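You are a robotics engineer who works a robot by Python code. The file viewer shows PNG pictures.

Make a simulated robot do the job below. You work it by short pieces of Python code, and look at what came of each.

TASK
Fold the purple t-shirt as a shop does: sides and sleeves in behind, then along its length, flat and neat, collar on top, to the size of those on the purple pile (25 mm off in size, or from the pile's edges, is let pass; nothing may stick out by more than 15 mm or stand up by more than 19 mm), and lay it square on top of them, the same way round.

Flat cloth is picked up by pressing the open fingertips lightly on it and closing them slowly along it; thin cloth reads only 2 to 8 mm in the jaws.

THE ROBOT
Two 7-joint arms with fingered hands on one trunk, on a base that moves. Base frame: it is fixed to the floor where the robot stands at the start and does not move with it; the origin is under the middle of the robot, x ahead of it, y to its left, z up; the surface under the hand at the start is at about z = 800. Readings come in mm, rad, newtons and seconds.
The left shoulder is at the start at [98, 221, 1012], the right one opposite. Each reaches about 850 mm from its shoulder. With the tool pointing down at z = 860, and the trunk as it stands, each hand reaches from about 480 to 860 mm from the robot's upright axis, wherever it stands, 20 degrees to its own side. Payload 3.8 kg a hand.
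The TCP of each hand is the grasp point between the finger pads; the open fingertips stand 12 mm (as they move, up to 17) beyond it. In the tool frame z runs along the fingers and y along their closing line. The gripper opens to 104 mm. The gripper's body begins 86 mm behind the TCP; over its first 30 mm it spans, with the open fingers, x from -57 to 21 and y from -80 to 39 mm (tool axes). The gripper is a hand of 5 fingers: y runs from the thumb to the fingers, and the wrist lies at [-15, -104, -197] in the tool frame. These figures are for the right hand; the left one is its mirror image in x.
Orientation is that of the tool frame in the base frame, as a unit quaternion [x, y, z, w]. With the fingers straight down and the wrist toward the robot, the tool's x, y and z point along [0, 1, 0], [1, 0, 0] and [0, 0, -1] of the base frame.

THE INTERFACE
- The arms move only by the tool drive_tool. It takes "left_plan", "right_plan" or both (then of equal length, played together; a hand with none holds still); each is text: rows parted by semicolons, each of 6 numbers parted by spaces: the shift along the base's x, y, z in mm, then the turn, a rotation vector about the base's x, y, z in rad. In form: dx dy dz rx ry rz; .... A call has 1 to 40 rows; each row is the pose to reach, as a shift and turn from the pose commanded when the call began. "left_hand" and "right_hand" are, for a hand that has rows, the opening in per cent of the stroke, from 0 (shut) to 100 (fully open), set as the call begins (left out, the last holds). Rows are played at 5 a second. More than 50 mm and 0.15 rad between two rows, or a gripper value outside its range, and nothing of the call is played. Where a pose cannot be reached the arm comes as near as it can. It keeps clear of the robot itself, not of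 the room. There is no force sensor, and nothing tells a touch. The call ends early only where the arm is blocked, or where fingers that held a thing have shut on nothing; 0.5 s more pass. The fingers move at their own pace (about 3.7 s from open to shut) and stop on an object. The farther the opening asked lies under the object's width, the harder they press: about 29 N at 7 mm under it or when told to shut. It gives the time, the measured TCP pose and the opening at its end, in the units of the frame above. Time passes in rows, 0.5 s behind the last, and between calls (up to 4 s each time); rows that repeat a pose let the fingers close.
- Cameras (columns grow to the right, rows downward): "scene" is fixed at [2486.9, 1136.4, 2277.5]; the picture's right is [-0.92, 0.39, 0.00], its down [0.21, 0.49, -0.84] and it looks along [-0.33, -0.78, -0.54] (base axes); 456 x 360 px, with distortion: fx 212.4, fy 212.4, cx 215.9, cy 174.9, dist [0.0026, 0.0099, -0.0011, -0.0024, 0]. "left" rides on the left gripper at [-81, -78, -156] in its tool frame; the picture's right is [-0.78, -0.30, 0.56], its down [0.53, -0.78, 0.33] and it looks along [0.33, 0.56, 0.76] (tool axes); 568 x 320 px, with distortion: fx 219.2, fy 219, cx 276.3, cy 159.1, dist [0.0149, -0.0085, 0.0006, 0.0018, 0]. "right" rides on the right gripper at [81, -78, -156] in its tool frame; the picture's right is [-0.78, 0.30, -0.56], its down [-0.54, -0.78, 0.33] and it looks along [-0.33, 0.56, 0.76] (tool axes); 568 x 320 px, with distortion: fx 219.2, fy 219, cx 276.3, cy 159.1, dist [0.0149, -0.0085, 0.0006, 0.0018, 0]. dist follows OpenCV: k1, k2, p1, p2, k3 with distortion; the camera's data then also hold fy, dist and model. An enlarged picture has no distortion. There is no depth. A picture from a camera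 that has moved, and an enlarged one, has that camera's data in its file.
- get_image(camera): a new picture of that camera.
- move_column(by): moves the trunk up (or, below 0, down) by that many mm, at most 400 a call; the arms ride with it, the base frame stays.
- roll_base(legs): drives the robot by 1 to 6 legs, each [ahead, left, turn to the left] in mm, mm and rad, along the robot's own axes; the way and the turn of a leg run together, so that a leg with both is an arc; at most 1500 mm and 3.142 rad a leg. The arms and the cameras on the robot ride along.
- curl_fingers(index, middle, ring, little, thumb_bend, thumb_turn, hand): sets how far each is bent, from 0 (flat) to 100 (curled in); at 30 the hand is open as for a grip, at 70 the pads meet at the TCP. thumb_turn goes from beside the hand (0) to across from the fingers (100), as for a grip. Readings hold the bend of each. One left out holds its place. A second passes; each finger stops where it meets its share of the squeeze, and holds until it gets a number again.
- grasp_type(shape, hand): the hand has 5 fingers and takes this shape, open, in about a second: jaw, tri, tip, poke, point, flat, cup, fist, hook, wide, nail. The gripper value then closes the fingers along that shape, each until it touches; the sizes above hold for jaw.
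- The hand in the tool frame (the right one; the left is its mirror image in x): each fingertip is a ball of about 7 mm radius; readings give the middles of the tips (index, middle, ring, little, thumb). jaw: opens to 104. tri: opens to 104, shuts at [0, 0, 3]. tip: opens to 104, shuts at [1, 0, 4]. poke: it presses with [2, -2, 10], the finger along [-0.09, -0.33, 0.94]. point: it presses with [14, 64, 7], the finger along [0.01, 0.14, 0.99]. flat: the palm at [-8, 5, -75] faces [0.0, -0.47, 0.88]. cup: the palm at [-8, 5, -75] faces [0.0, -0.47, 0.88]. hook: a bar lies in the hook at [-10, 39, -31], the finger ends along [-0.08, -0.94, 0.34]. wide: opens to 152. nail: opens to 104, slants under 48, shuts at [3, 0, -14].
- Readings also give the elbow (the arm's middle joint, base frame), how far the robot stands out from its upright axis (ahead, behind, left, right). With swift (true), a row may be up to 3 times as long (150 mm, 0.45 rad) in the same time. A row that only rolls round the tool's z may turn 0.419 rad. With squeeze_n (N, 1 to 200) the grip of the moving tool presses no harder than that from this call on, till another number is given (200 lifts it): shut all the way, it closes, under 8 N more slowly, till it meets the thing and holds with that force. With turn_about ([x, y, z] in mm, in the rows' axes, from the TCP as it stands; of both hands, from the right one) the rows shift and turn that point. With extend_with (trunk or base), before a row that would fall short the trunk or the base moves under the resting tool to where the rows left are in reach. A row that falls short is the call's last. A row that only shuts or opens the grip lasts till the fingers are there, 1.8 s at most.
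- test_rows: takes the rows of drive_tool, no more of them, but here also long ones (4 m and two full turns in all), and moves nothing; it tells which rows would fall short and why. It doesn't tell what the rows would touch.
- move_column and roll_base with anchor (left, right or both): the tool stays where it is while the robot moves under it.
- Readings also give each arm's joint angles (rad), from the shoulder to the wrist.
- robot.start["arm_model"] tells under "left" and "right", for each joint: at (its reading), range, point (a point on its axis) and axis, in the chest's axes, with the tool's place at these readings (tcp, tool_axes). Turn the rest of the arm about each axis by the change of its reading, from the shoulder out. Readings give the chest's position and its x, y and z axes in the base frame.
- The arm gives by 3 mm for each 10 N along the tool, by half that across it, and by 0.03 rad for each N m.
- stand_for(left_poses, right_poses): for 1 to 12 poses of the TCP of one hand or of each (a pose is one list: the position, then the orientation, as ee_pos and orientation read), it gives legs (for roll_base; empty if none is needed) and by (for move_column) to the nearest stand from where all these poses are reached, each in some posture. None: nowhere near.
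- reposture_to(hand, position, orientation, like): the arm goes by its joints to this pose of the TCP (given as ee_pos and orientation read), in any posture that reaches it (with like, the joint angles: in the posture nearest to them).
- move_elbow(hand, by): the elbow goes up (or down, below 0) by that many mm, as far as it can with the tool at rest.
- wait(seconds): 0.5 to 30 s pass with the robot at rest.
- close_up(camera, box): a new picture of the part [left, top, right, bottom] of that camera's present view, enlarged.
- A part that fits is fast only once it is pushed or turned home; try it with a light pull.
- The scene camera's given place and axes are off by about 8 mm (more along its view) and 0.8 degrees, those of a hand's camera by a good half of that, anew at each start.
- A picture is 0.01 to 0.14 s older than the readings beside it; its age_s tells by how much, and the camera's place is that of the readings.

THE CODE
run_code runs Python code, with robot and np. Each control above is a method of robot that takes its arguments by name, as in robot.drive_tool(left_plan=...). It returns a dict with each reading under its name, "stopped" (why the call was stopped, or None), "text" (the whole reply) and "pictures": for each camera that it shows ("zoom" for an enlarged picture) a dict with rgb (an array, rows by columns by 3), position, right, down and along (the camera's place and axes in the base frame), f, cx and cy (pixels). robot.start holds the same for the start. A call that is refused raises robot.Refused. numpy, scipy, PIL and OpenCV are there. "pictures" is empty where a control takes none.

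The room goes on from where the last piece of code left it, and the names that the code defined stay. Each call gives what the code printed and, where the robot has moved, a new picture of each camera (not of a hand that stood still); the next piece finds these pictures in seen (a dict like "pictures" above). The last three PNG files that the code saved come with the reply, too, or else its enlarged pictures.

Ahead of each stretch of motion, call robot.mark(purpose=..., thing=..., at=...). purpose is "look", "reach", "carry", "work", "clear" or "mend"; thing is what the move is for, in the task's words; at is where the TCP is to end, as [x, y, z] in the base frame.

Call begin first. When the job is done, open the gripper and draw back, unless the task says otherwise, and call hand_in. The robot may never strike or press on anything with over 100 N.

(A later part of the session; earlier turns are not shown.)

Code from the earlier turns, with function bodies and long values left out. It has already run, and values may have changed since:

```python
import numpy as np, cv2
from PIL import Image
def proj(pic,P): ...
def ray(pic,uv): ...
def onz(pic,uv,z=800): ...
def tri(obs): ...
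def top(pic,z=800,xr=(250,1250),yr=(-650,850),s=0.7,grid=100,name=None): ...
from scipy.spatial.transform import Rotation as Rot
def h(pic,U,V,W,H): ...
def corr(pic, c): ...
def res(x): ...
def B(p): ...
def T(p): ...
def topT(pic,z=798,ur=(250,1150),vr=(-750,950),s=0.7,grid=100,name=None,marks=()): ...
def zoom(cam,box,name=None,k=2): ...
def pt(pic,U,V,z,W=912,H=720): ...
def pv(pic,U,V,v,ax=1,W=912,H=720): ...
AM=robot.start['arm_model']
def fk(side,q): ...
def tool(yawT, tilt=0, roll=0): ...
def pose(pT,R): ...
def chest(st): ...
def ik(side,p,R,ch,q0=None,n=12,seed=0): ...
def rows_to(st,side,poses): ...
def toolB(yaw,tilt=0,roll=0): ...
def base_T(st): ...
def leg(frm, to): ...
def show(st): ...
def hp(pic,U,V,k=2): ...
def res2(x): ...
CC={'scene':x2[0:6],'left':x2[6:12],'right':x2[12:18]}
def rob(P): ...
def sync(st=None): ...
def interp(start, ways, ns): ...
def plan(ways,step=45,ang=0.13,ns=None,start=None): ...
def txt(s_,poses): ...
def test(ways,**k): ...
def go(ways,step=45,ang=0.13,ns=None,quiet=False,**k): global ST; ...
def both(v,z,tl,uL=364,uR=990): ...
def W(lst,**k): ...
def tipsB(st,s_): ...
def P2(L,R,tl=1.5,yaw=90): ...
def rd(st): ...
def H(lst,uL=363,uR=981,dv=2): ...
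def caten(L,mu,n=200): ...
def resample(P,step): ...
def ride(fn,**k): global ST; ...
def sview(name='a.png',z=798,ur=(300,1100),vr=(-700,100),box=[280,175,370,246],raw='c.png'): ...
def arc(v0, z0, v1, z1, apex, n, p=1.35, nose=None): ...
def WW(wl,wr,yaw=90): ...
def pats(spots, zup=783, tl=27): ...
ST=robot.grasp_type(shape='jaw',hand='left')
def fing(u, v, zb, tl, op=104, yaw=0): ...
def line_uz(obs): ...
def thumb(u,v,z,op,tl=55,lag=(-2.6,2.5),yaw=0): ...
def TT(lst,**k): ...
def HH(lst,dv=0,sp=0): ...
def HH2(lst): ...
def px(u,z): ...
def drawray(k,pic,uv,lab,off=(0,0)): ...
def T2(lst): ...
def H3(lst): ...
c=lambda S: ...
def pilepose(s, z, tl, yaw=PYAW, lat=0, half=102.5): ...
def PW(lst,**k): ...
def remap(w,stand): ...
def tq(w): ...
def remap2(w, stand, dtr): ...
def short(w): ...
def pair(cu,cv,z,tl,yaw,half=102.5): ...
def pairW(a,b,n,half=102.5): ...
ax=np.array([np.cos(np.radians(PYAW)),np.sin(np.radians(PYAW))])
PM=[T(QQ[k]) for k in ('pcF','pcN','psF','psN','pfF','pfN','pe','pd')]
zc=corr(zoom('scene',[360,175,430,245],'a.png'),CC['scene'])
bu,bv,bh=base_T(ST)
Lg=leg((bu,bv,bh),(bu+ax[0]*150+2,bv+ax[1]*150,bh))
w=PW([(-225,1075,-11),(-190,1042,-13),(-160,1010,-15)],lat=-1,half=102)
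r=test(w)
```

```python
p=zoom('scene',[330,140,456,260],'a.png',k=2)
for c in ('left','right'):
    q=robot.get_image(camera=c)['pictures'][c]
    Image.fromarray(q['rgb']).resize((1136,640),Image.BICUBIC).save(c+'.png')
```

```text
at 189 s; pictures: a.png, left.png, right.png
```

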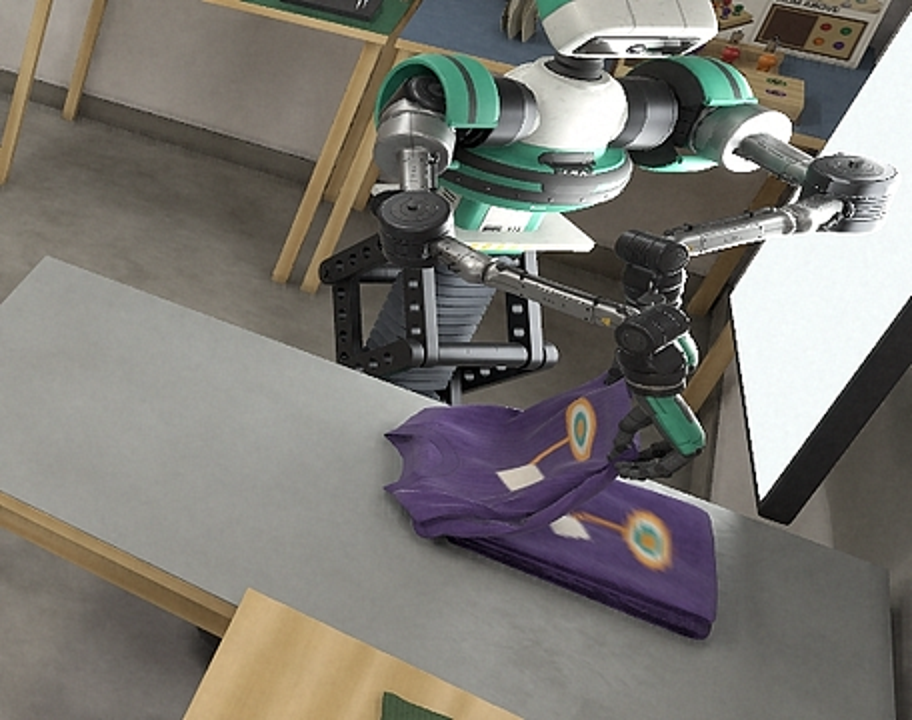

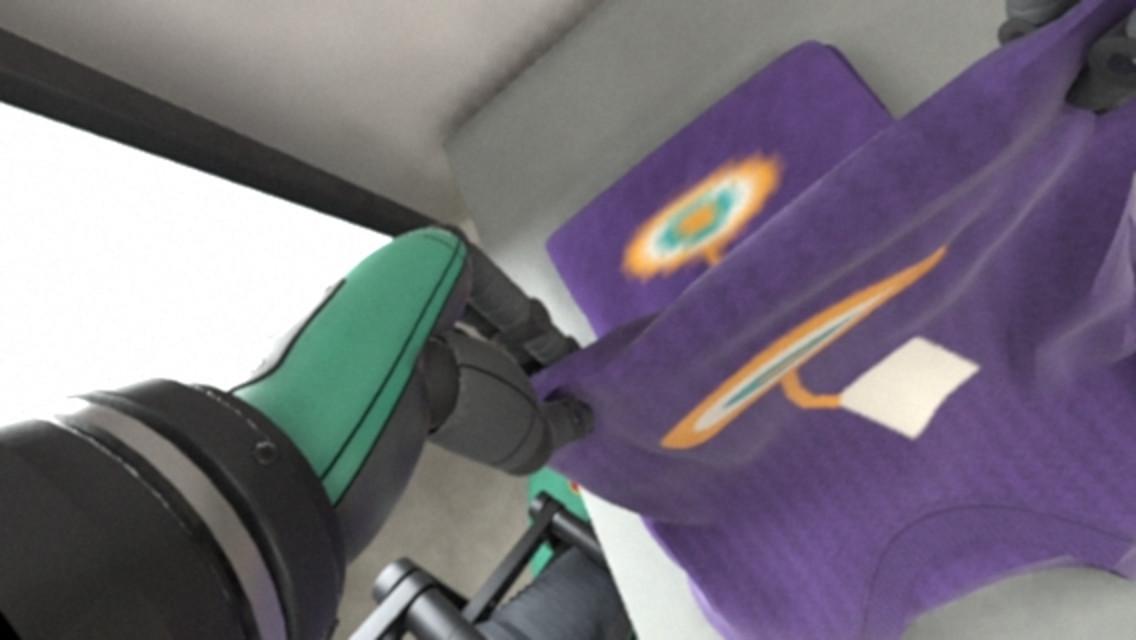

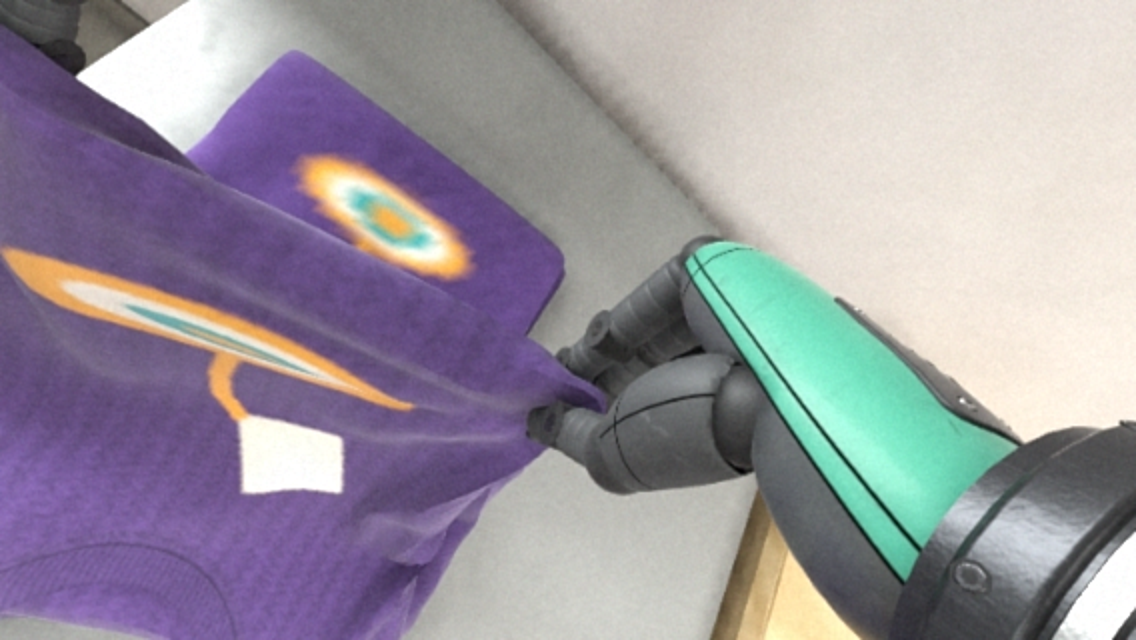

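```python
print(np.round(AM['left']['range'],2))
def chest_at(stand,dtr):
    cp,cR=chest(ST); bu,bv,bh=base_T(ST)
    c=T(cp)-[bu,bv,0]
    Rz=Rot.from_euler('z',np.radians(stand[2]-bh)).as_matrix()
    c=Rz@c+[stand[0],stand[1],0]
    a=np.radians(stand[2]); c=c+[0.22*dtr*np.cos(a),0.22*dtr*np.sin(a),-dtr]
    return B(c),Rz@cR
def fam(side,pose,ch,n=25):
    o=ik(side,B(pose[0]),pose[1],ch,q0=ST[side+'_joint angles'],n=n)
    o=sorted(o,key=lambda e:T(e[1])[2])
    return [(np.round(q,2).tolist(),T(e).round(0).tolist()) for q,e in o]
for dtr in (0,150):
  ch=chest_at(base_T(ST),dtr)
  for e in [(-160,1010,-15),(-90,925,-12),(-22,856,-14),(20,900,5)]:
    w=PW([e],lat=-1,half=102)
    f=fam('left',w['left'][0],ch,n=16)
    print(dtr,e,len(f))
    for x in f[::max(1,len(f)//6)]: print('   ',x)
```

```text
[[-1.15  2.97]
 [-0.4   2.57]
 [-2.57  2.57]
 [ 0.03  2.51]
 [-2.86  2.86]
 [-2.01  2.01]
 [-3.    3.  ]]
0 (-160, 1010, -15) 5
    ([1.33, 0.07, -1.38, 1.48, 0.97, -1.95, 2.22], [172.0, 400.0, 1193.0])
    ([1.36, 0.08, -1.41, 1.48, -2.13, 1.93, -0.91], [172.0, 403.0, 1201.0])
    ([1.41, 0.08, -1.47, 1.48, -2.07, 1.89, -0.88], [173.0, 406.0, 1214.0])
    ([1.69, 0.07, -1.76, 1.48, 1.39, -1.66, 2.34], [178.0, 406.0, 1284.0])
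    ([1.7, 0.07, -1.78, 1.48, -1.73, 1.65, -0.8], [179.0, 405.0, 1289.0])
0 (-90, 925, -12) 6
    ([0.49, -0.38, -0.43, 1.4, 2.55, 1.88, -1.86], [137.0, 223.0, 1040.0])
    ([0.59, -0.23, -0.59, 1.4, 2.81, 1.95, -1.71], [131.0, 269.0, 1040.0])
    ([1.21, 0.18, -1.44, 1.4, -2.34, 1.79, -1.04], [142.0, 416.0, 1158.0])
    ([1.25, 0.18, -1.49, 1.4, 0.85, -1.76, 2.13], [144.0, 419.0, 1167.0])
    ([1.44, 0.17, -1.72, 1.4, -2.06, 1.63, -0.92], [155.0, 426.0, 1212.0])
    ([1.51, 0.16, -1.82, 1.4, 1.17, -1.57, 2.25], [160.0, 425.0, 1232.0])
0 (-22, 856, -14) 8
    ([0.51, -0.35, -0.21, 1.23, 2.55, 1.63, -1.94], [134.0, 238.0, 1038.0])
    ([0.91, 0.18, -1.11, 1.23, 0.44, -1.68, 1.79], [111.0, 393.0, 1090.0])
    ([0.93, 0.19, -1.14, 1.23, -2.67, 1.67, -1.33], [111.0, 397.0, 1094.0])
    ([1.1, 0.24, -1.41, 1.23, -2.42, 1.58, -1.2], [119.0, 420.0, 1131.0])
    ([1.18, 0.25, -1.52, 1.23, -2.32, 1.54, -1.16], [124.0, 426.0, 1147.0])
    ([1.33, 0.24, -1.74, 1.23, 1.01, -1.44, 2.07], [135.0, 433.0, 1181.0])
    ([1.37, 0.23, -1.82, 1.23, 1.07, -1.4, 2.09], [139.0, 434.0, 1192.0])
    ([1.78, -0.05, -2.53, 1.23, 1.75, -0.96, 2.16], [193.0, 386.0, 1293.0])
0 (20, 900, 5) 7
    ([0.48, -0.38, -0.26, 1.29, 2.22, 1.57, -1.94], [133.0, 226.0, 1037.0])
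    ([0.7, 0.0, -0.77, 1.29, 2.84, 1.8, -1.62], [113.0, 334.0, 1050.0])
    ([1.02, 0.2, -1.27, 1.29, 0.28, -1.8, 1.86], [119.0, 405.0, 1112.0])
    ([1.13, 0.22, -1.44, 1.29, -2.69, 1.77, -1.18], [125.0, 419.0, 1137.0])
    ([1.42, 0.2, -1.85, 1.29, -2.3, 1.61, -0.98], [147.0, 431.0, 1204.0])
    ([1.47, 0.19, -1.93, 1.29, 0.92, -1.58, 2.2], [152.0, 430.0, 1218.0])
    ([1.5, 0.18, -1.97, 1.29, 0.96, -1.55, 2.21], [155.0, 429.0, 1225.0])
150 (-160, 1010, -15) 3
    ([1.83, 0.1, -1.47, 1.55, -1.63, 1.97, -0.8], [193.0, 429.0, 1184.0])
    ([1.9, 0.1, -1.54, 1.55, 1.58, -1.91, 2.34], [189.0, 427.0, 1201.0])
    ([1.99, 0.1, -1.64, 1.55, -1.47, 1.83, -0.81], [183.0, 421.0, 1224.0])
150 (-90, 925, -12) 5
    ([1.54, 0.24, -1.42, 1.62, 1.16, -1.99, 2.22], [170.0, 463.0, 1100.0])
    ([1.57, 0.24, -1.46, 1.62, -1.94, 1.96, -0.91], [170.0, 464.0, 1109.0])
    ([1.69, 0.25, -1.59, 1.62, -1.82, 1.86, -0.87], [168.0, 464.0, 1139.0])
    ([1.81, 0.24, -1.71, 1.62, 1.43, -1.76, 2.29], [167.0, 460.0, 1170.0])
    ([2.52, -0.21, -2.5, 1.62, -0.81, 1.04, -1.08], [172.0, 309.0, 1326.0])
150 (-22, 856, -14) 7
    ([1.31, 0.36, -1.33, 1.58, 0.93, -1.9, 2.03], [133.0, 479.0, 1040.0])
    ([1.35, 0.37, -1.37, 1.58, -2.17, 1.87, -1.1], [133.0, 482.0, 1049.0])
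    ([1.38, 0.38, -1.42, 1.58, -2.13, 1.84, -1.08], [133.0, 484.0, 1058.0])
    ([1.59, 0.38, -1.67, 1.58, 1.22, -1.68, 2.14], [137.0, 489.0, 1110.0])
    ([1.71, 0.36, -1.82, 1.58, 1.33, -1.59, 2.17], [140.0, 485.0, 1139.0])
    ([1.76, 0.35, -1.87, 1.58, -1.77, 1.55, -0.96], [142.0, 483.0, 1150.0])
    ([2.17, 0.1, -2.39, 1.58, 1.86, -1.12, 2.16], [168.0, 418.0, 1254.0])
150 (20, 900, 5) 8
    ([0.62, -0.32, -0.41, 1.61, 2.3, 1.99, -2.15], [174.0, 278.0, 903.0])
    ([0.59, -0.38, -0.36, 1.61, 2.22, 1.94, -2.19], [178.0, 260.0, 904.0])
    ([1.5, 0.34, -1.53, 1.61, -2.3, 1.99, -1.08], [145.0, 481.0, 1088.0])
    ([1.5, 0.34, -1.53, 1.61, 0.84, -1.99, 2.06], [145.0, 481.0, 1088.0])
    ([1.53, 0.34, -1.56, 1.61, 0.88, -1.97, 2.08], [146.0, 482.0, 1096.0])
    ([1.79, 0.31, -1.86, 1.61, -1.99, 1.78, -0.94], [151.0, 475.0, 1161.0])
    ([1.84, 0.29, -1.92, 1.61, 1.2, -1.74, 2.22], [152.0, 471.0, 1174.0])
    ([1.97, 0.24, -2.07, 1.61, -1.8, 1.62, -0.88], [157.0, 456.0, 1207.0])
at 189 s; pictures: none, as the robot has not moved
```

```python
def circ(side,pose,ch):
    # elbow circle from shoulder and wrist
    cp,cR=ch; q=ST[side+'_joint angles']; a,R,pts=fk(side,q)
    S=pts[1];E=pts[3];W=pts[5]
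    wl=R.T@(W-a); l1=np.linalg.norm(E-S); l2=np.linalg.norm(W-E)
    Sb=T(cR@S+cp); Wb=T(B(pose[0])+pose[1]@wl); d=np.linalg.norm(Wb-Sb)
    if d>l1+l2: return d,None,Sb,Wb,(l1,l2)
    x=(d*d+l1*l1-l2*l2)/(2*d); r=np.sqrt(l1*l1-x*x); n=(Wb-Sb)/d; c=Sb+n*x
    return d,c[1]+r*np.sqrt(1-n[1]**2),Sb,Wb,(l1,l2)
w=PW([(-160,1010,-15),(-90,925,-12),(-22,856,-14),(15,852,-2),(20,900,5)],lat=-1,half=102)
print(circ('left',w['left'][0],chest(ST)));print(fk('left',ST['left_joint angles'])[2].round(0))
for stand in [(79,38,40.5),(80,30,50),(80,30,55),(80,20,55),(85,10,60),(80,30,60),(80,20,65),(85,0,55)]:
  for dtr in (0,60,120):
    ch=chest_at(stand,dtr)
    L=[circ('left',e,ch) for e in w['left']];Rr=[circ('right',e,ch) for e in w['right']]
    print(stand,dtr,'L d',[int(x[0]) for x in L],'maxv',[None if x[1] is None else int(x[1]) for x in L],'R d',[int(x[0]) for x in Rr])
```

```text
(np.float64(498.79856767783036), np.float64(409.5102454286257), array([ -49.1369,  221.6665, 1267.0901]), array([ 448.2328,  225.6436, 1229.5731]), (np.float64(293.6039691980491), np.float64(329.2541448081912)))
[[  40.  152.    0.]
 [  40.  221.    0.]
 [ 126.  227.   11.]
 [ 332.  213.   31.]
 [ 377.  115.   17.]
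 [ 413. -102.  -20.]
 [ 428.  -85.  -70.]]
(79, 38, 40.5) 0 L d [498, 512, 541, 547, 531] maxv [409, 425, 434, 426, 431] R d [570, 618, 683, 685, 662]
(79, 38, 40.5) 60 L d [487, 489, 511, 515, 503] maxv [421, 445, 460, 455, 456] R d [556, 595, 656, 656, 636]
(79, 38, 40.5) 120 L d [484, 474, 487, 489, 481] maxv [427, 459, 480, 477, 474] R d [548, 578, 633, 631, 614]
(80, 30, 50) 0 L d [527, 543, 574, 579, 564] maxv [371, 383, 383, 374, 383] R d [539, 587, 654, 655, 632]
(80, 30, 50) 60 L d [517, 522, 546, 550, 537] maxv [384, 405, 416, 410, 413] R d [525, 564, 625, 625, 605]
(80, 30, 50) 120 L d [514, 508, 524, 525, 517] maxv [392, 421, 439, 435, 434] R d [517, 546, 602, 600, 582]
(80, 30, 55) 0 L d [541, 558, 590, 595, 580] maxv [351, 360, 355, 344, 357] R d [521, 569, 635, 637, 614]
(80, 30, 55) 60 L d [532, 538, 563, 567, 554] maxv [365, 384, 392, 386, 390] R d [507, 546, 607, 607, 586]
(80, 30, 55) 120 L d [530, 525, 542, 543, 535] maxv [373, 401, 418, 414, 413] R d [500, 528, 583, 581, 564]
(80, 20, 55) 0 L d [542, 560, 593, 598, 583] maxv [345, 353, 344, 334, 348] R d [527, 576, 643, 645, 621]
(80, 20, 55) 60 L d [533, 540, 566, 570, 557] maxv [359, 377, 383, 377, 382] R d [513, 552, 614, 614, 594]
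(80, 20, 55) 120 L d [530, 527, 545, 546, 537] maxv [367, 394, 409, 405, 405] R d [506, 535, 590, 589, 571]
(85, 10, 60) 0 L d [552, 573, 608, 613, 597] maxv [321, 325, 304, 290, 314] R d [512, 561, 629, 631, 607]
(85, 10, 60) 60 L d [543, 553, 582, 585, 572] maxv [335, 351, 351, 345, 352] R d [498, 538, 600, 600, 580]
(85, 10, 60) 120 L d [541, 540, 561, 562, 553] maxv [344, 369, 380, 376, 377] R d [492, 521, 577, 575, 557]
(80, 30, 60) 0 L d [555, 573, 606, 611, 595] maxv [330, 336, 320, 307, 328] R d [504, 552, 618, 620, 597]
(80, 30, 60) 60 L d [546, 554, 580, 583, 571] maxv [345, 362, 366, 359, 366] R d [490, 528, 589, 589, 569]
(80, 30, 60) 120 L d [544, 541, 559, 561, 552] maxv [353, 380, 394, 390, 391] R d [484, 511, 565, 563, 546]
(80, 20, 65) 0 L d [569, 589, 624, 629, 613] maxv [301, 301, None, None, 278] R d [493, 541, 608, 610, 587]
(80, 20, 65) 60 L d [561, 571, 599, 602, 589] maxv [316, 330, 324, 316, 328] R d [480, 518, 579, 579, 558]
(80, 20, 65) 120 L d [559, 559, 579, 580, 571] maxv [324, 349, 358, 354, 357] R d [475, 501, 555, 554, 536]
(85, 0, 55) 0 L d [540, 560, 596, 601, 584] maxv [335, 341, 329, 319, 334] R d [536, 586, 654, 656, 632]
(85, 0, 55) 60 L d [530, 540, 569, 572, 558] maxv [349, 365, 369, 363, 368] R d [522, 563, 626, 626, 605]
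(85, 0, 55) 120 L d [527, 526, 547, 548, 538] maxv [358, 382, 395, 391, 392] R d [515, 545, 602, 600, 583]
at 189 s; pictures: none, as the robot has not moved
```

```python
pc=corr(p,CC['scene'])
print(pt(pc,690,378,0),pt(pc,745,480,0),pt(pc,700,440,0), pt(pc,310,290,0))
topT(pc,z=0,ur=(-1200,400),vr=(-600,800),s=0.5,grid=200,name='b.png')
w=PW([(-160,1010,-15),(-90,925,-12),(-22,856,-14),(15,852,-2),(20,900,5)],lat=-1,half=102)
for st_,d in [((82,30,58),90),((82,30,56),100),((82,30,58),120)]:
    print(st_,d,short(remap2(w,st_,d)))
q=robot.get_image(camera='scene')['pictures']['scene'];Image.fromarray(q['rgb']).resize((1368,1080),Image.BICUBIC).save('c.png')
```

```text
[-1525.   622.     0.] [-1113.   751.     0.] [-1225.   659.     0.] [-1295.  -258.     0.]
(82, 30, 58) 90 ok
(82, 30, 56) 100 ok
(82, 30, 58) 120 ok
at 189 s; pictures: scene, b.png, c.png
```

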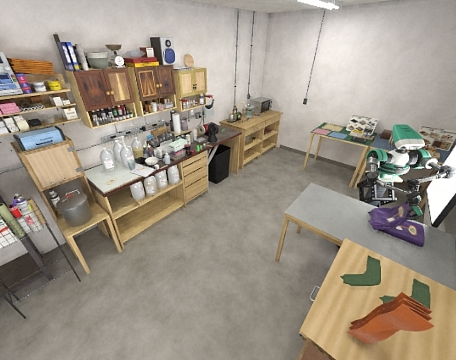

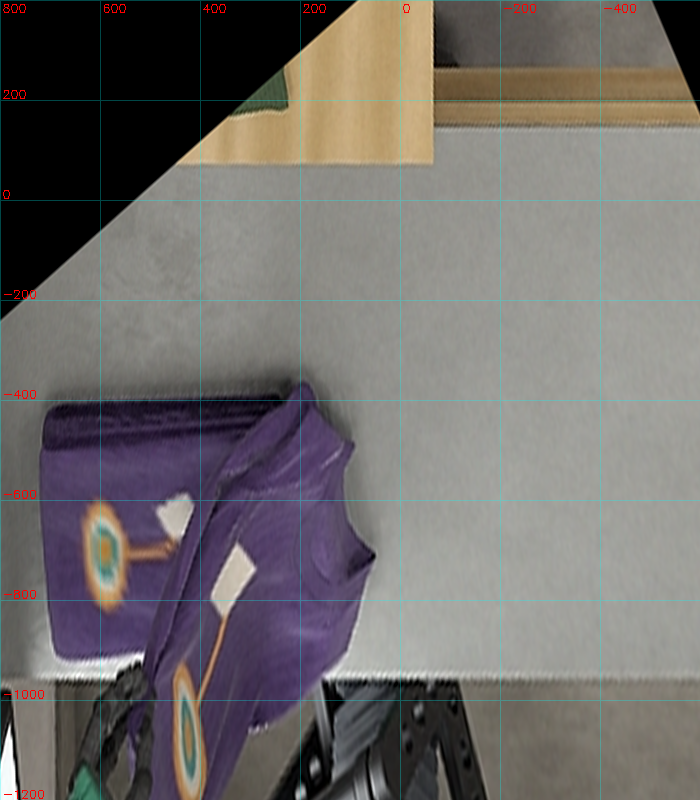

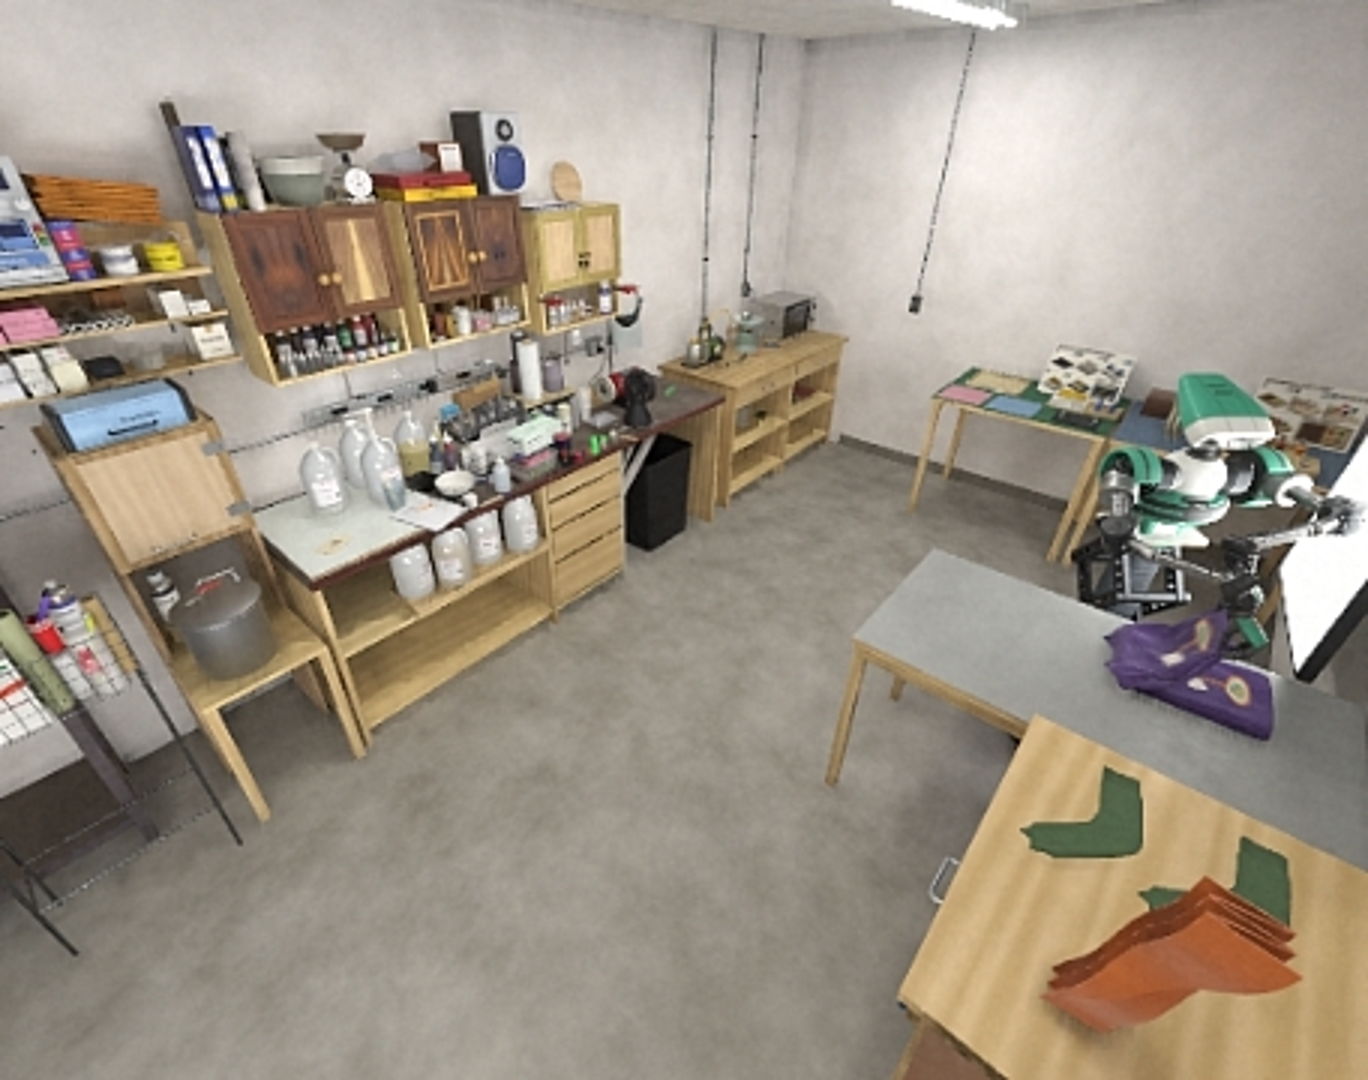

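```python
robot.mark(purpose='carry',thing='the folded purple t-shirt',at=B(PW([(-22,856,-14)],lat=-1,half=102)['right'][0][0]).round(0).tolist())
ride(robot.roll_base,legs=[leg(base_T(ST),(82,30,57))],anchor='both')
rd(ST)
if ST['stopped'] is None and T(ST['left_elbow'])[1]<385:
    ride(robot.move_column,by=-100,anchor='both'); rd(ST)
print(short(w))
```

```text
stopped: None t 191.7 base [83.6 33.7 57.4] trunk [-339.0, 117.0] chest [  72.   17. 1268.] out [600.0, 350.0, 350.0, 530.0]
left T [ 454.6  271.2 1015.3] w 0.0 q [1.669, -0.257, -1.733, 1.237, 1.367, -1.628, 2.138] elb [ 142.  346. 1279.]
right T [ 658.9  288.6 1011.6] w 0.0 q [1.063, 1.026, -0.915, 1.443, 1.405, -1.342, -0.349] elb [ 564.  -67. 1194.]
[]
left [ 454.6  271.2 1015.3] lag [-4.7 -6.7  3.3] w 0.0 rot [ 0.     0.008 -0.014] tipz [1004.  1002.1 1007.1 1008.6 1009.4] [71.0, 71.0, 72.0, 46.0, 64.0, 100.0]
right [ 658.9  288.6 1011.6] lag [-3.5 -5.3  4.4] w 0.0 rot [-0.    -0.005 -0.006] tipz [ 997.7 1002.1 1004.5 1015.6 1004.1] [66.0, 73.0, 72.0, 72.0, 69.0, 100.0]
stopped: None t 194.0 base [83.6 33.7 57.4] trunk [-239.0, 217.0] chest [  86.   38. 1167.] out [600.0, 350.0, 350.0, 540.0]
left T [ 454.7  270.8 1016. ] w 0.0 q [1.894, -0.232, -1.541, 1.309, 1.447, -1.824, 2.147] elb [ 149.  367. 1218.]
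right T [ 659.2  288.9 1012.1] w 0.0 q [1.272, 1.077, -0.808, 1.548, 1.461, -1.573, -0.271] elb [ 583.  -55. 1116.]
[]
left [ 454.7  270.8 1016. ] lag [-4.7 -6.7  3.3] w 0.0 rot [ 0.     0.008 -0.014] tipz [1004.7 1002.8 1007.8 1009.4 1010.1] [71.0, 71.0, 72.0, 46.0, 64.0, 100.0]
right [ 659.2  288.9 1012.1] lag [-3.5 -5.3  4.4] w 0.0 rot [-0.    -0.005 -0.006] tipz [ 998.2 1002.5 1004.9 1016.1 1004.6] [66.0, 73.0, 72.0, 72.0, 69.0, 100.0]
ok
at 194 s; pictures: scene
```

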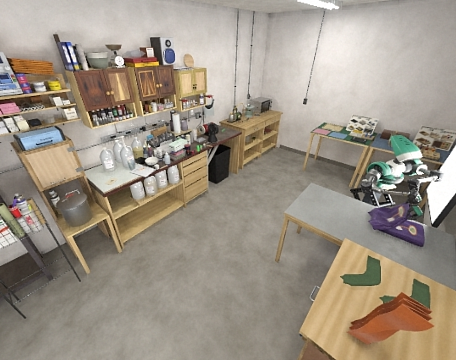

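```python
go(PW([(-116,972,-14),(-72,918,-13)],lat=-1,half=102),step=22,quiet=True); show(ST); rd(ST)
p=zoom('scene',[360,185,440,248],'a.png',k=1.5); pc=corr(p,CC['scene'])
topT(pc,z=838,ur=(350,800),vr=(-50,520),s=1.8,grid=50,name='b.png',marks=PM)
```

```text
stopped: None t 196.0 base [83.6 33.7 57.4] trunk [-239.0, 217.0] chest [  86.   38. 1167.] out [670.0, 350.0, 350.0, 500.0]
left T [448.1 357.6 922.7] w 0.0 q [1.724, -0.101, -1.672, 1.306, 1.253, -1.676, 2.032] elb [ 126.  401. 1167.]
right T [652.  374.7 918.4] w 0.0 q [1.222, 0.827, -0.902, 1.316, 1.299, -1.377, -0.305] elb [ 568.   11. 1080.]
left [448.1 357.6 922.7] lag [-4.3 -6.7  2.7] w 0.0 rot [ 0.001  0.009 -0.017] tipz [911.4 909.7 914.6 918.  916.2] [71.0, 71.0, 72.0, 46.0, 64.0, 100.0]
right [652.  374.7 918.4] lag [-3.9 -5.6  3.4] w 0.0 rot [-0.006 -0.007 -0.005] tipz [904.6 908.8 911.4 922.8 910.6] [66.0, 73.0, 72.0, 72.0, 69.0, 100.0]
at 196 s; pictures: scene, right, left, a.png, b.png
```

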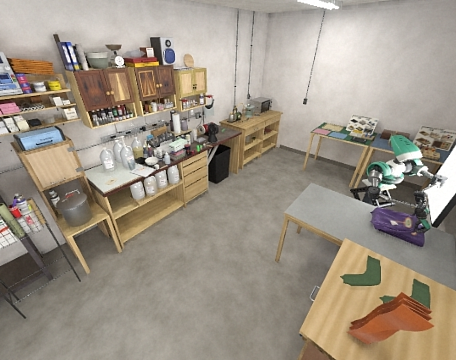

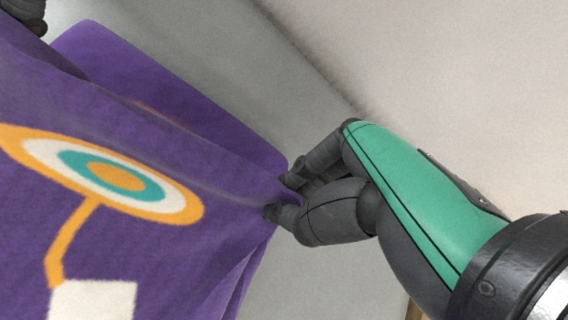

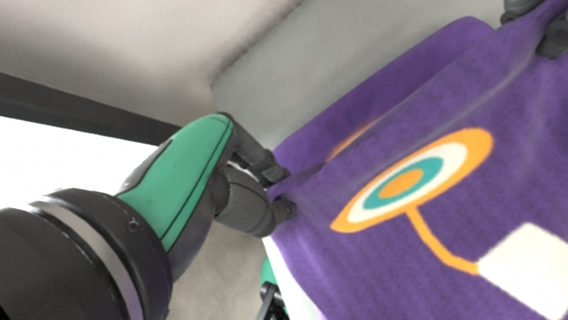

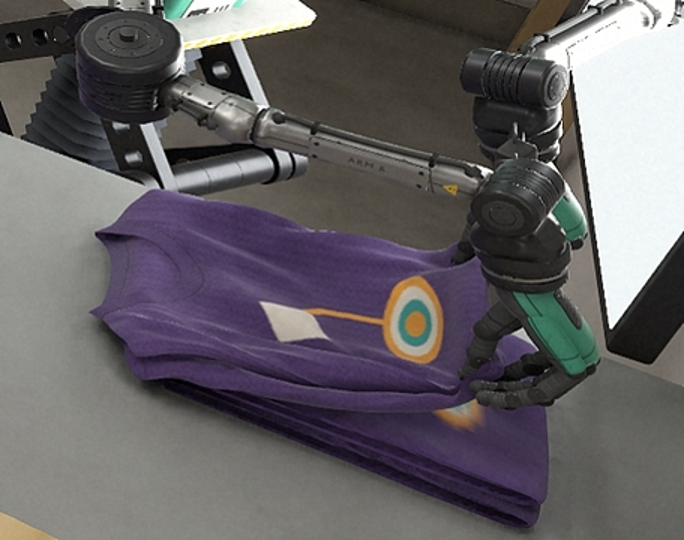

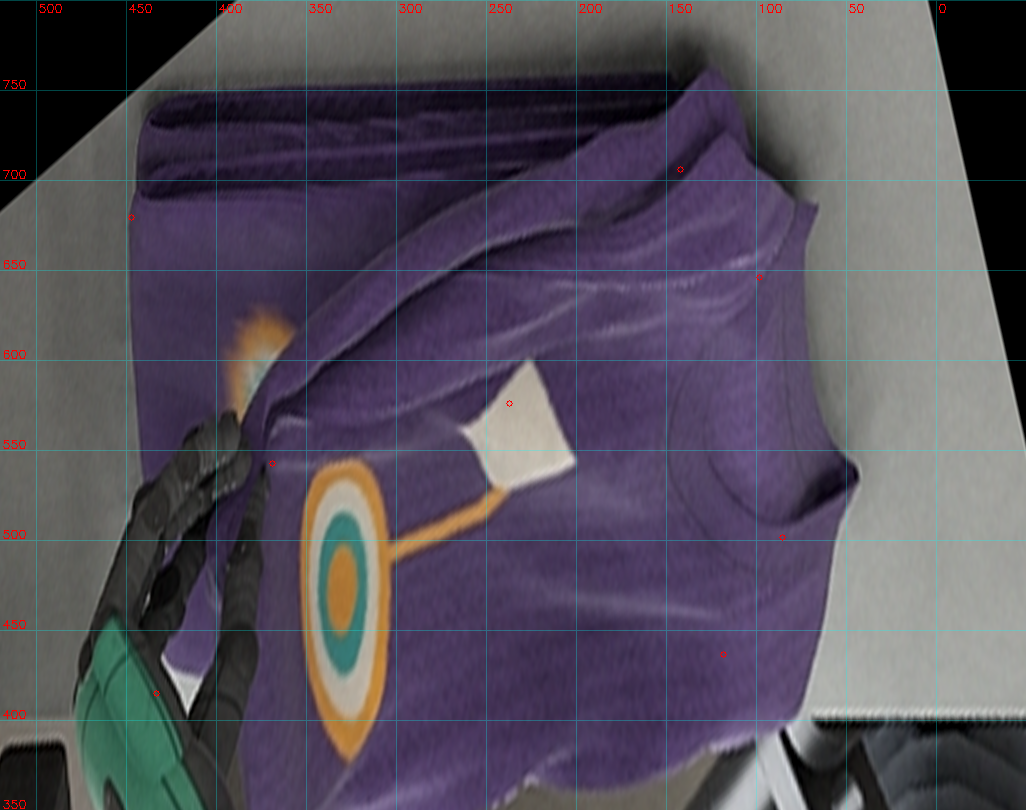

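```python
go(PW([(-40,884,-13),(-21,857,-14)],lat=0,half=102),step=14,quiet=True); show(ST); rd(ST)
p=zoom('scene',[360,190,440,253],'a.png',k=1.5); pc=corr(p,CC['scene'])
topT(pc,z=845,ur=(350,800),vr=(0,520),s=1.8,grid=50,name='b.png',marks=PM)
```

```text
stopped: None t 198.3 base [83.6 33.6 57.4] trunk [-239.0, 217.0] chest [  85.   37. 1167.] out [710.0, 350.0, 350.0, 450.0]
left T [442.2 407.4 863.7] w 0.0 q [1.55, -0.037, -1.634, 1.215, 1.079, -1.609, 1.915] elb [ 111.  411. 1118.]
right T [646.7 423.8 858.9] w 0.0 q [1.234, 0.621, -0.96, 1.04, 1.22, -1.271, -0.38] elb [ 546.   66. 1065.]
left [442.2 407.4 863.7] lag [-5.2 -7.7  4.7] w 0.0 rot [-0.001  0.006 -0.01 ] tipz [852.4 850.  855.5 858.1 857.5] [70.0, 70.0, 72.0, 46.0, 64.0, 100.0]
right [646.7 423.8 858.9] lag [-4.1 -7.2  4.9] w 0.0 rot [-0.    -0.011 -0.003] tipz [845.  849.4 852.  863.4 851.2] [66.0, 73.0, 72.0, 72.0, 69.0, 100.0]
at 198 s; pictures: scene, right, left, a.png, b.png
```

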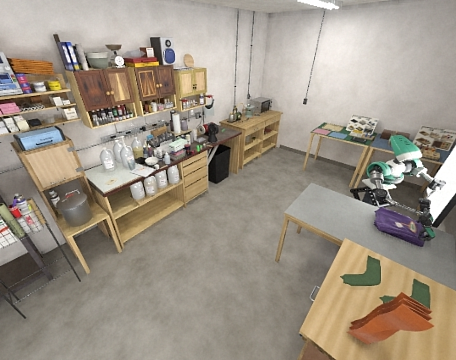

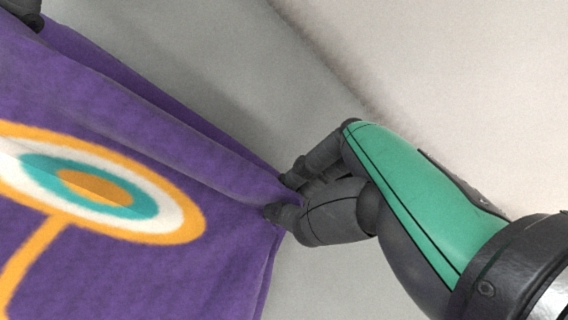

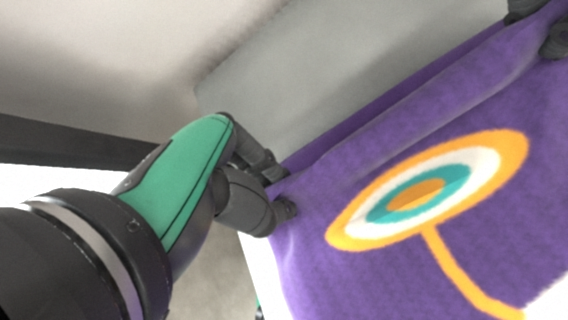

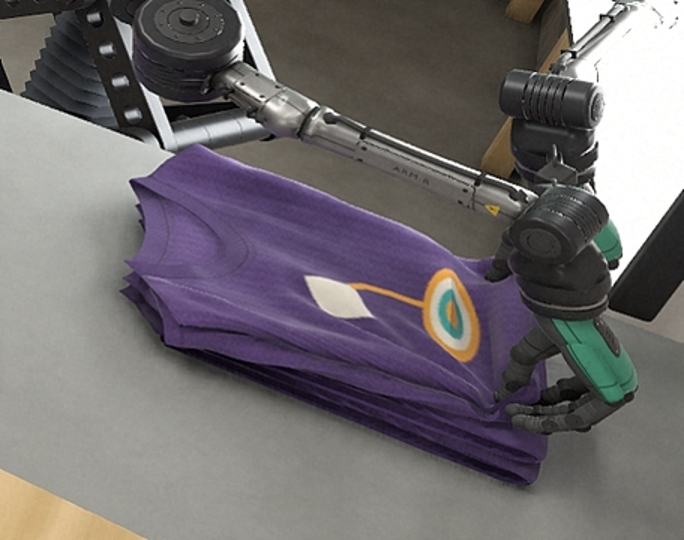

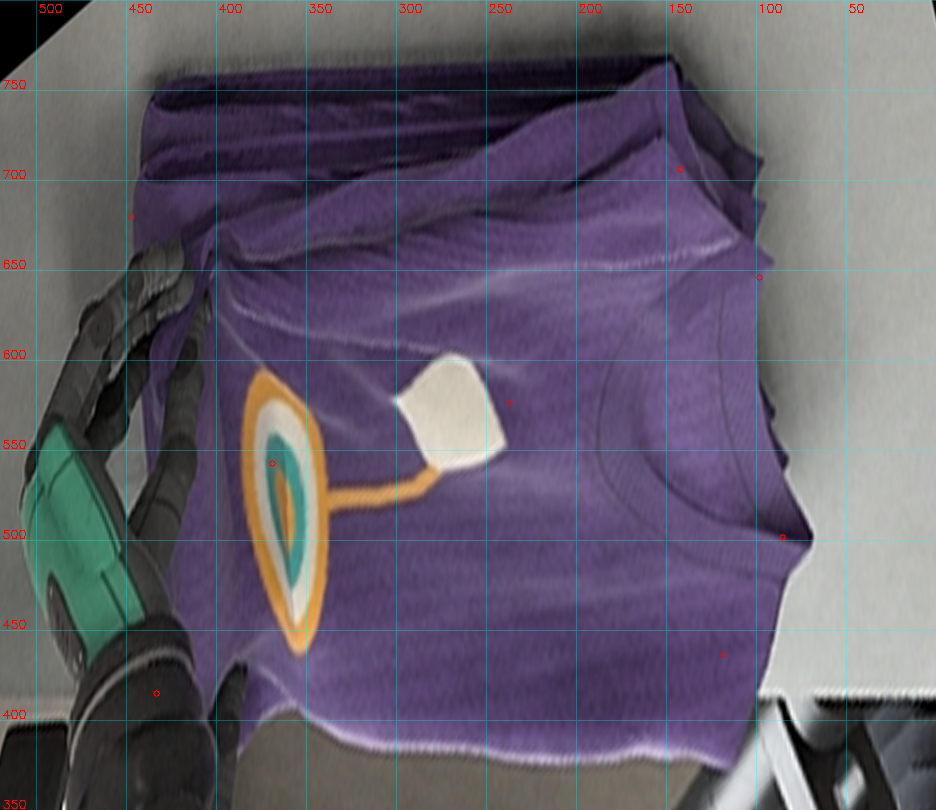

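```python
pl_=corr(zoom('left',[200,0,568,320],'a.png',k=1.4),CC['left']);pr_=corr(zoom('right',[0,0,368,320],'b.png',k=1.4),CC['right'])
L_=corr(robot.get_image(camera='left')['pictures']['left'],CC['left']);R_=corr(robot.get_image(camera='right')['pictures']['right'],CC['right'])
a=topT(L_,z=848,ur=(380,740),vr=(200,500),s=2,grid=50,marks=PM);b=topT(R_,z=845,ur=(380,740),vr=(200,500),s=2,grid=50,marks=PM)
Image.fromarray(np.hstack([a,b])).save('c.png')
```

```text
at 198 s; pictures: a.png, b.png, c.png
```

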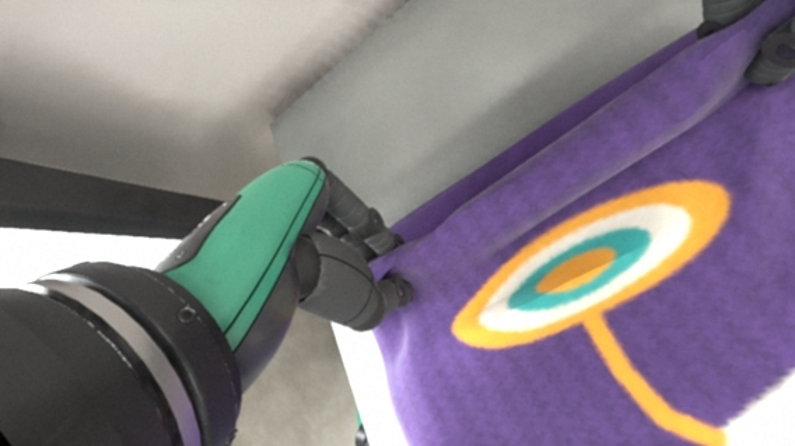

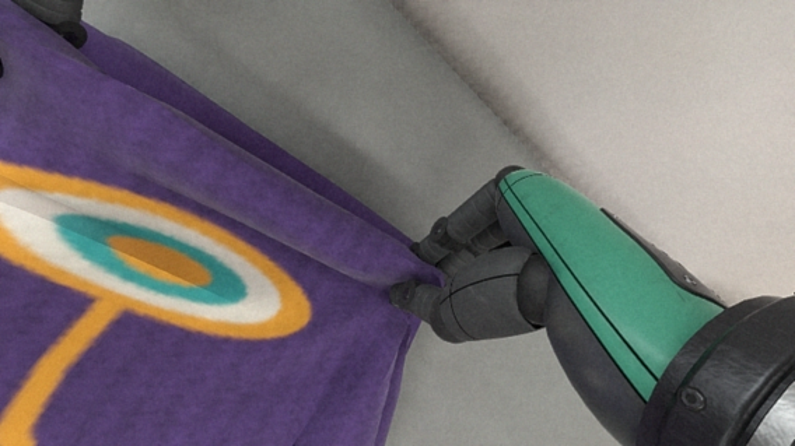

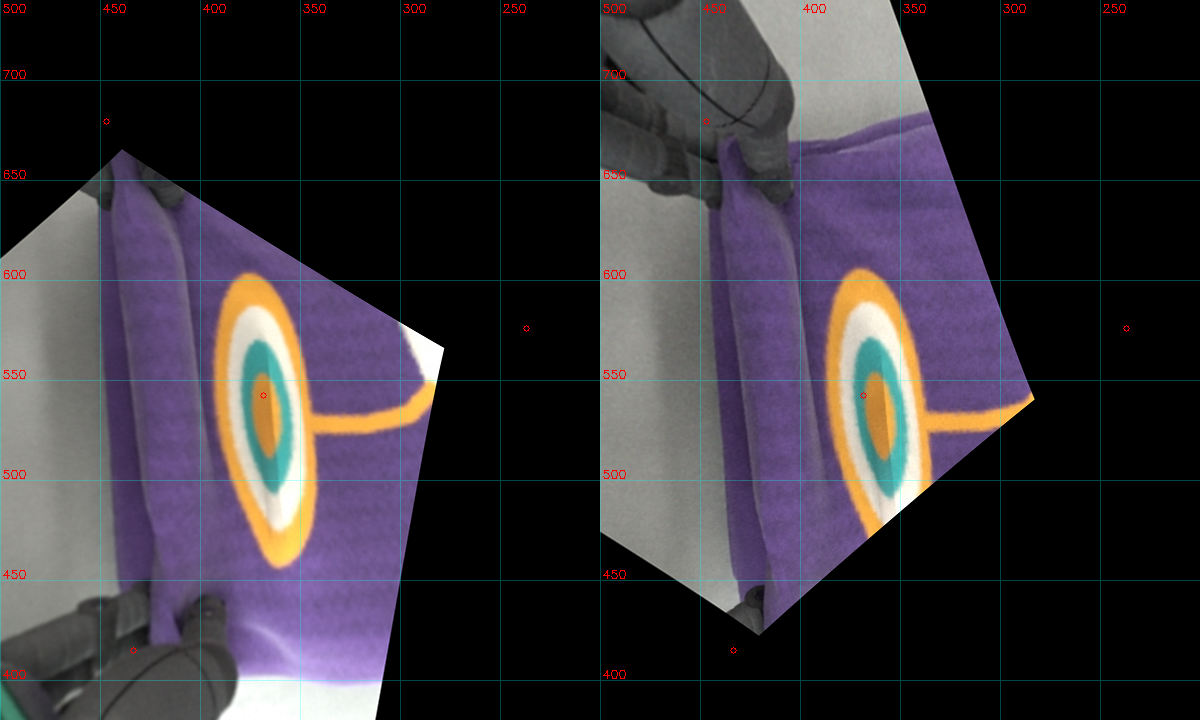

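```python
l1,_=pilepose(-11,853,-14,lat=-8,half=102);_,r1=pilepose(-16,853,-14,lat=-8,half=102)
go(WW([l1],[r1]),ns=[2],quiet=True); show(ST); rd(ST)
p=zoom('scene',[360,190,440,253],'a.png',k=1.5); pc=corr(p,CC['scene'])
topT(pc,z=845,ur=(350,800),vr=(0,520),s=1.8,grid=50,name='b.png',marks=PM)
L_=corr(robot.get_image(camera='left')['pictures']['left'],CC['left']);R_=corr(robot.get_image(camera='right')['pictures']['right'],CC['right'])
a=topT(L_,z=848,ur=(380,740),vr=(200,500),s=2,grid=50,marks=PM);b=topT(R_,z=845,ur=(380,740),vr=(200,500),s=2,grid=50,marks=PM)
Image.fromarray(np.hstack([a,b])).save('c.png')
```

```text
stopped: None t 199.3 base [83.6 33.6 57.4] trunk [-239.0, 217.0] chest [  85.   37. 1166.] out [720.0, 350.0, 350.0, 440.0]
left T [448.8 418.7 860.5] w 0.0 q [1.545, -0.059, -1.632, 1.145, 1.073, -1.587, 1.873] elb [ 116.  407. 1116.]
right T [653.2 429.9 856.4] w 0.0 q [1.253, 0.585, -0.96, 0.96, 1.222, -1.264, -0.422] elb [ 541.   77. 1067.]
left [448.8 418.7 860.5] lag [-5.8 -7.   5.5] w 0.0 rot [-0.003  0.007 -0.008] tipz [848.8 846.8 852.3 854.8 854.5] [70.0, 70.0, 72.0, 46.0, 64.0, 100.0]
right [653.2 429.9 856.4] lag [-5.3 -6.8  6.4] w 0.0 rot [-0.002 -0.011 -0.003] tipz [842.6 846.9 849.5 860.9 848.8] [66.0, 73.0, 72.0, 72.0, 69.0, 100.0]
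at 199 s; pictures: scene, right, left, a.png, b.png, c.png
```

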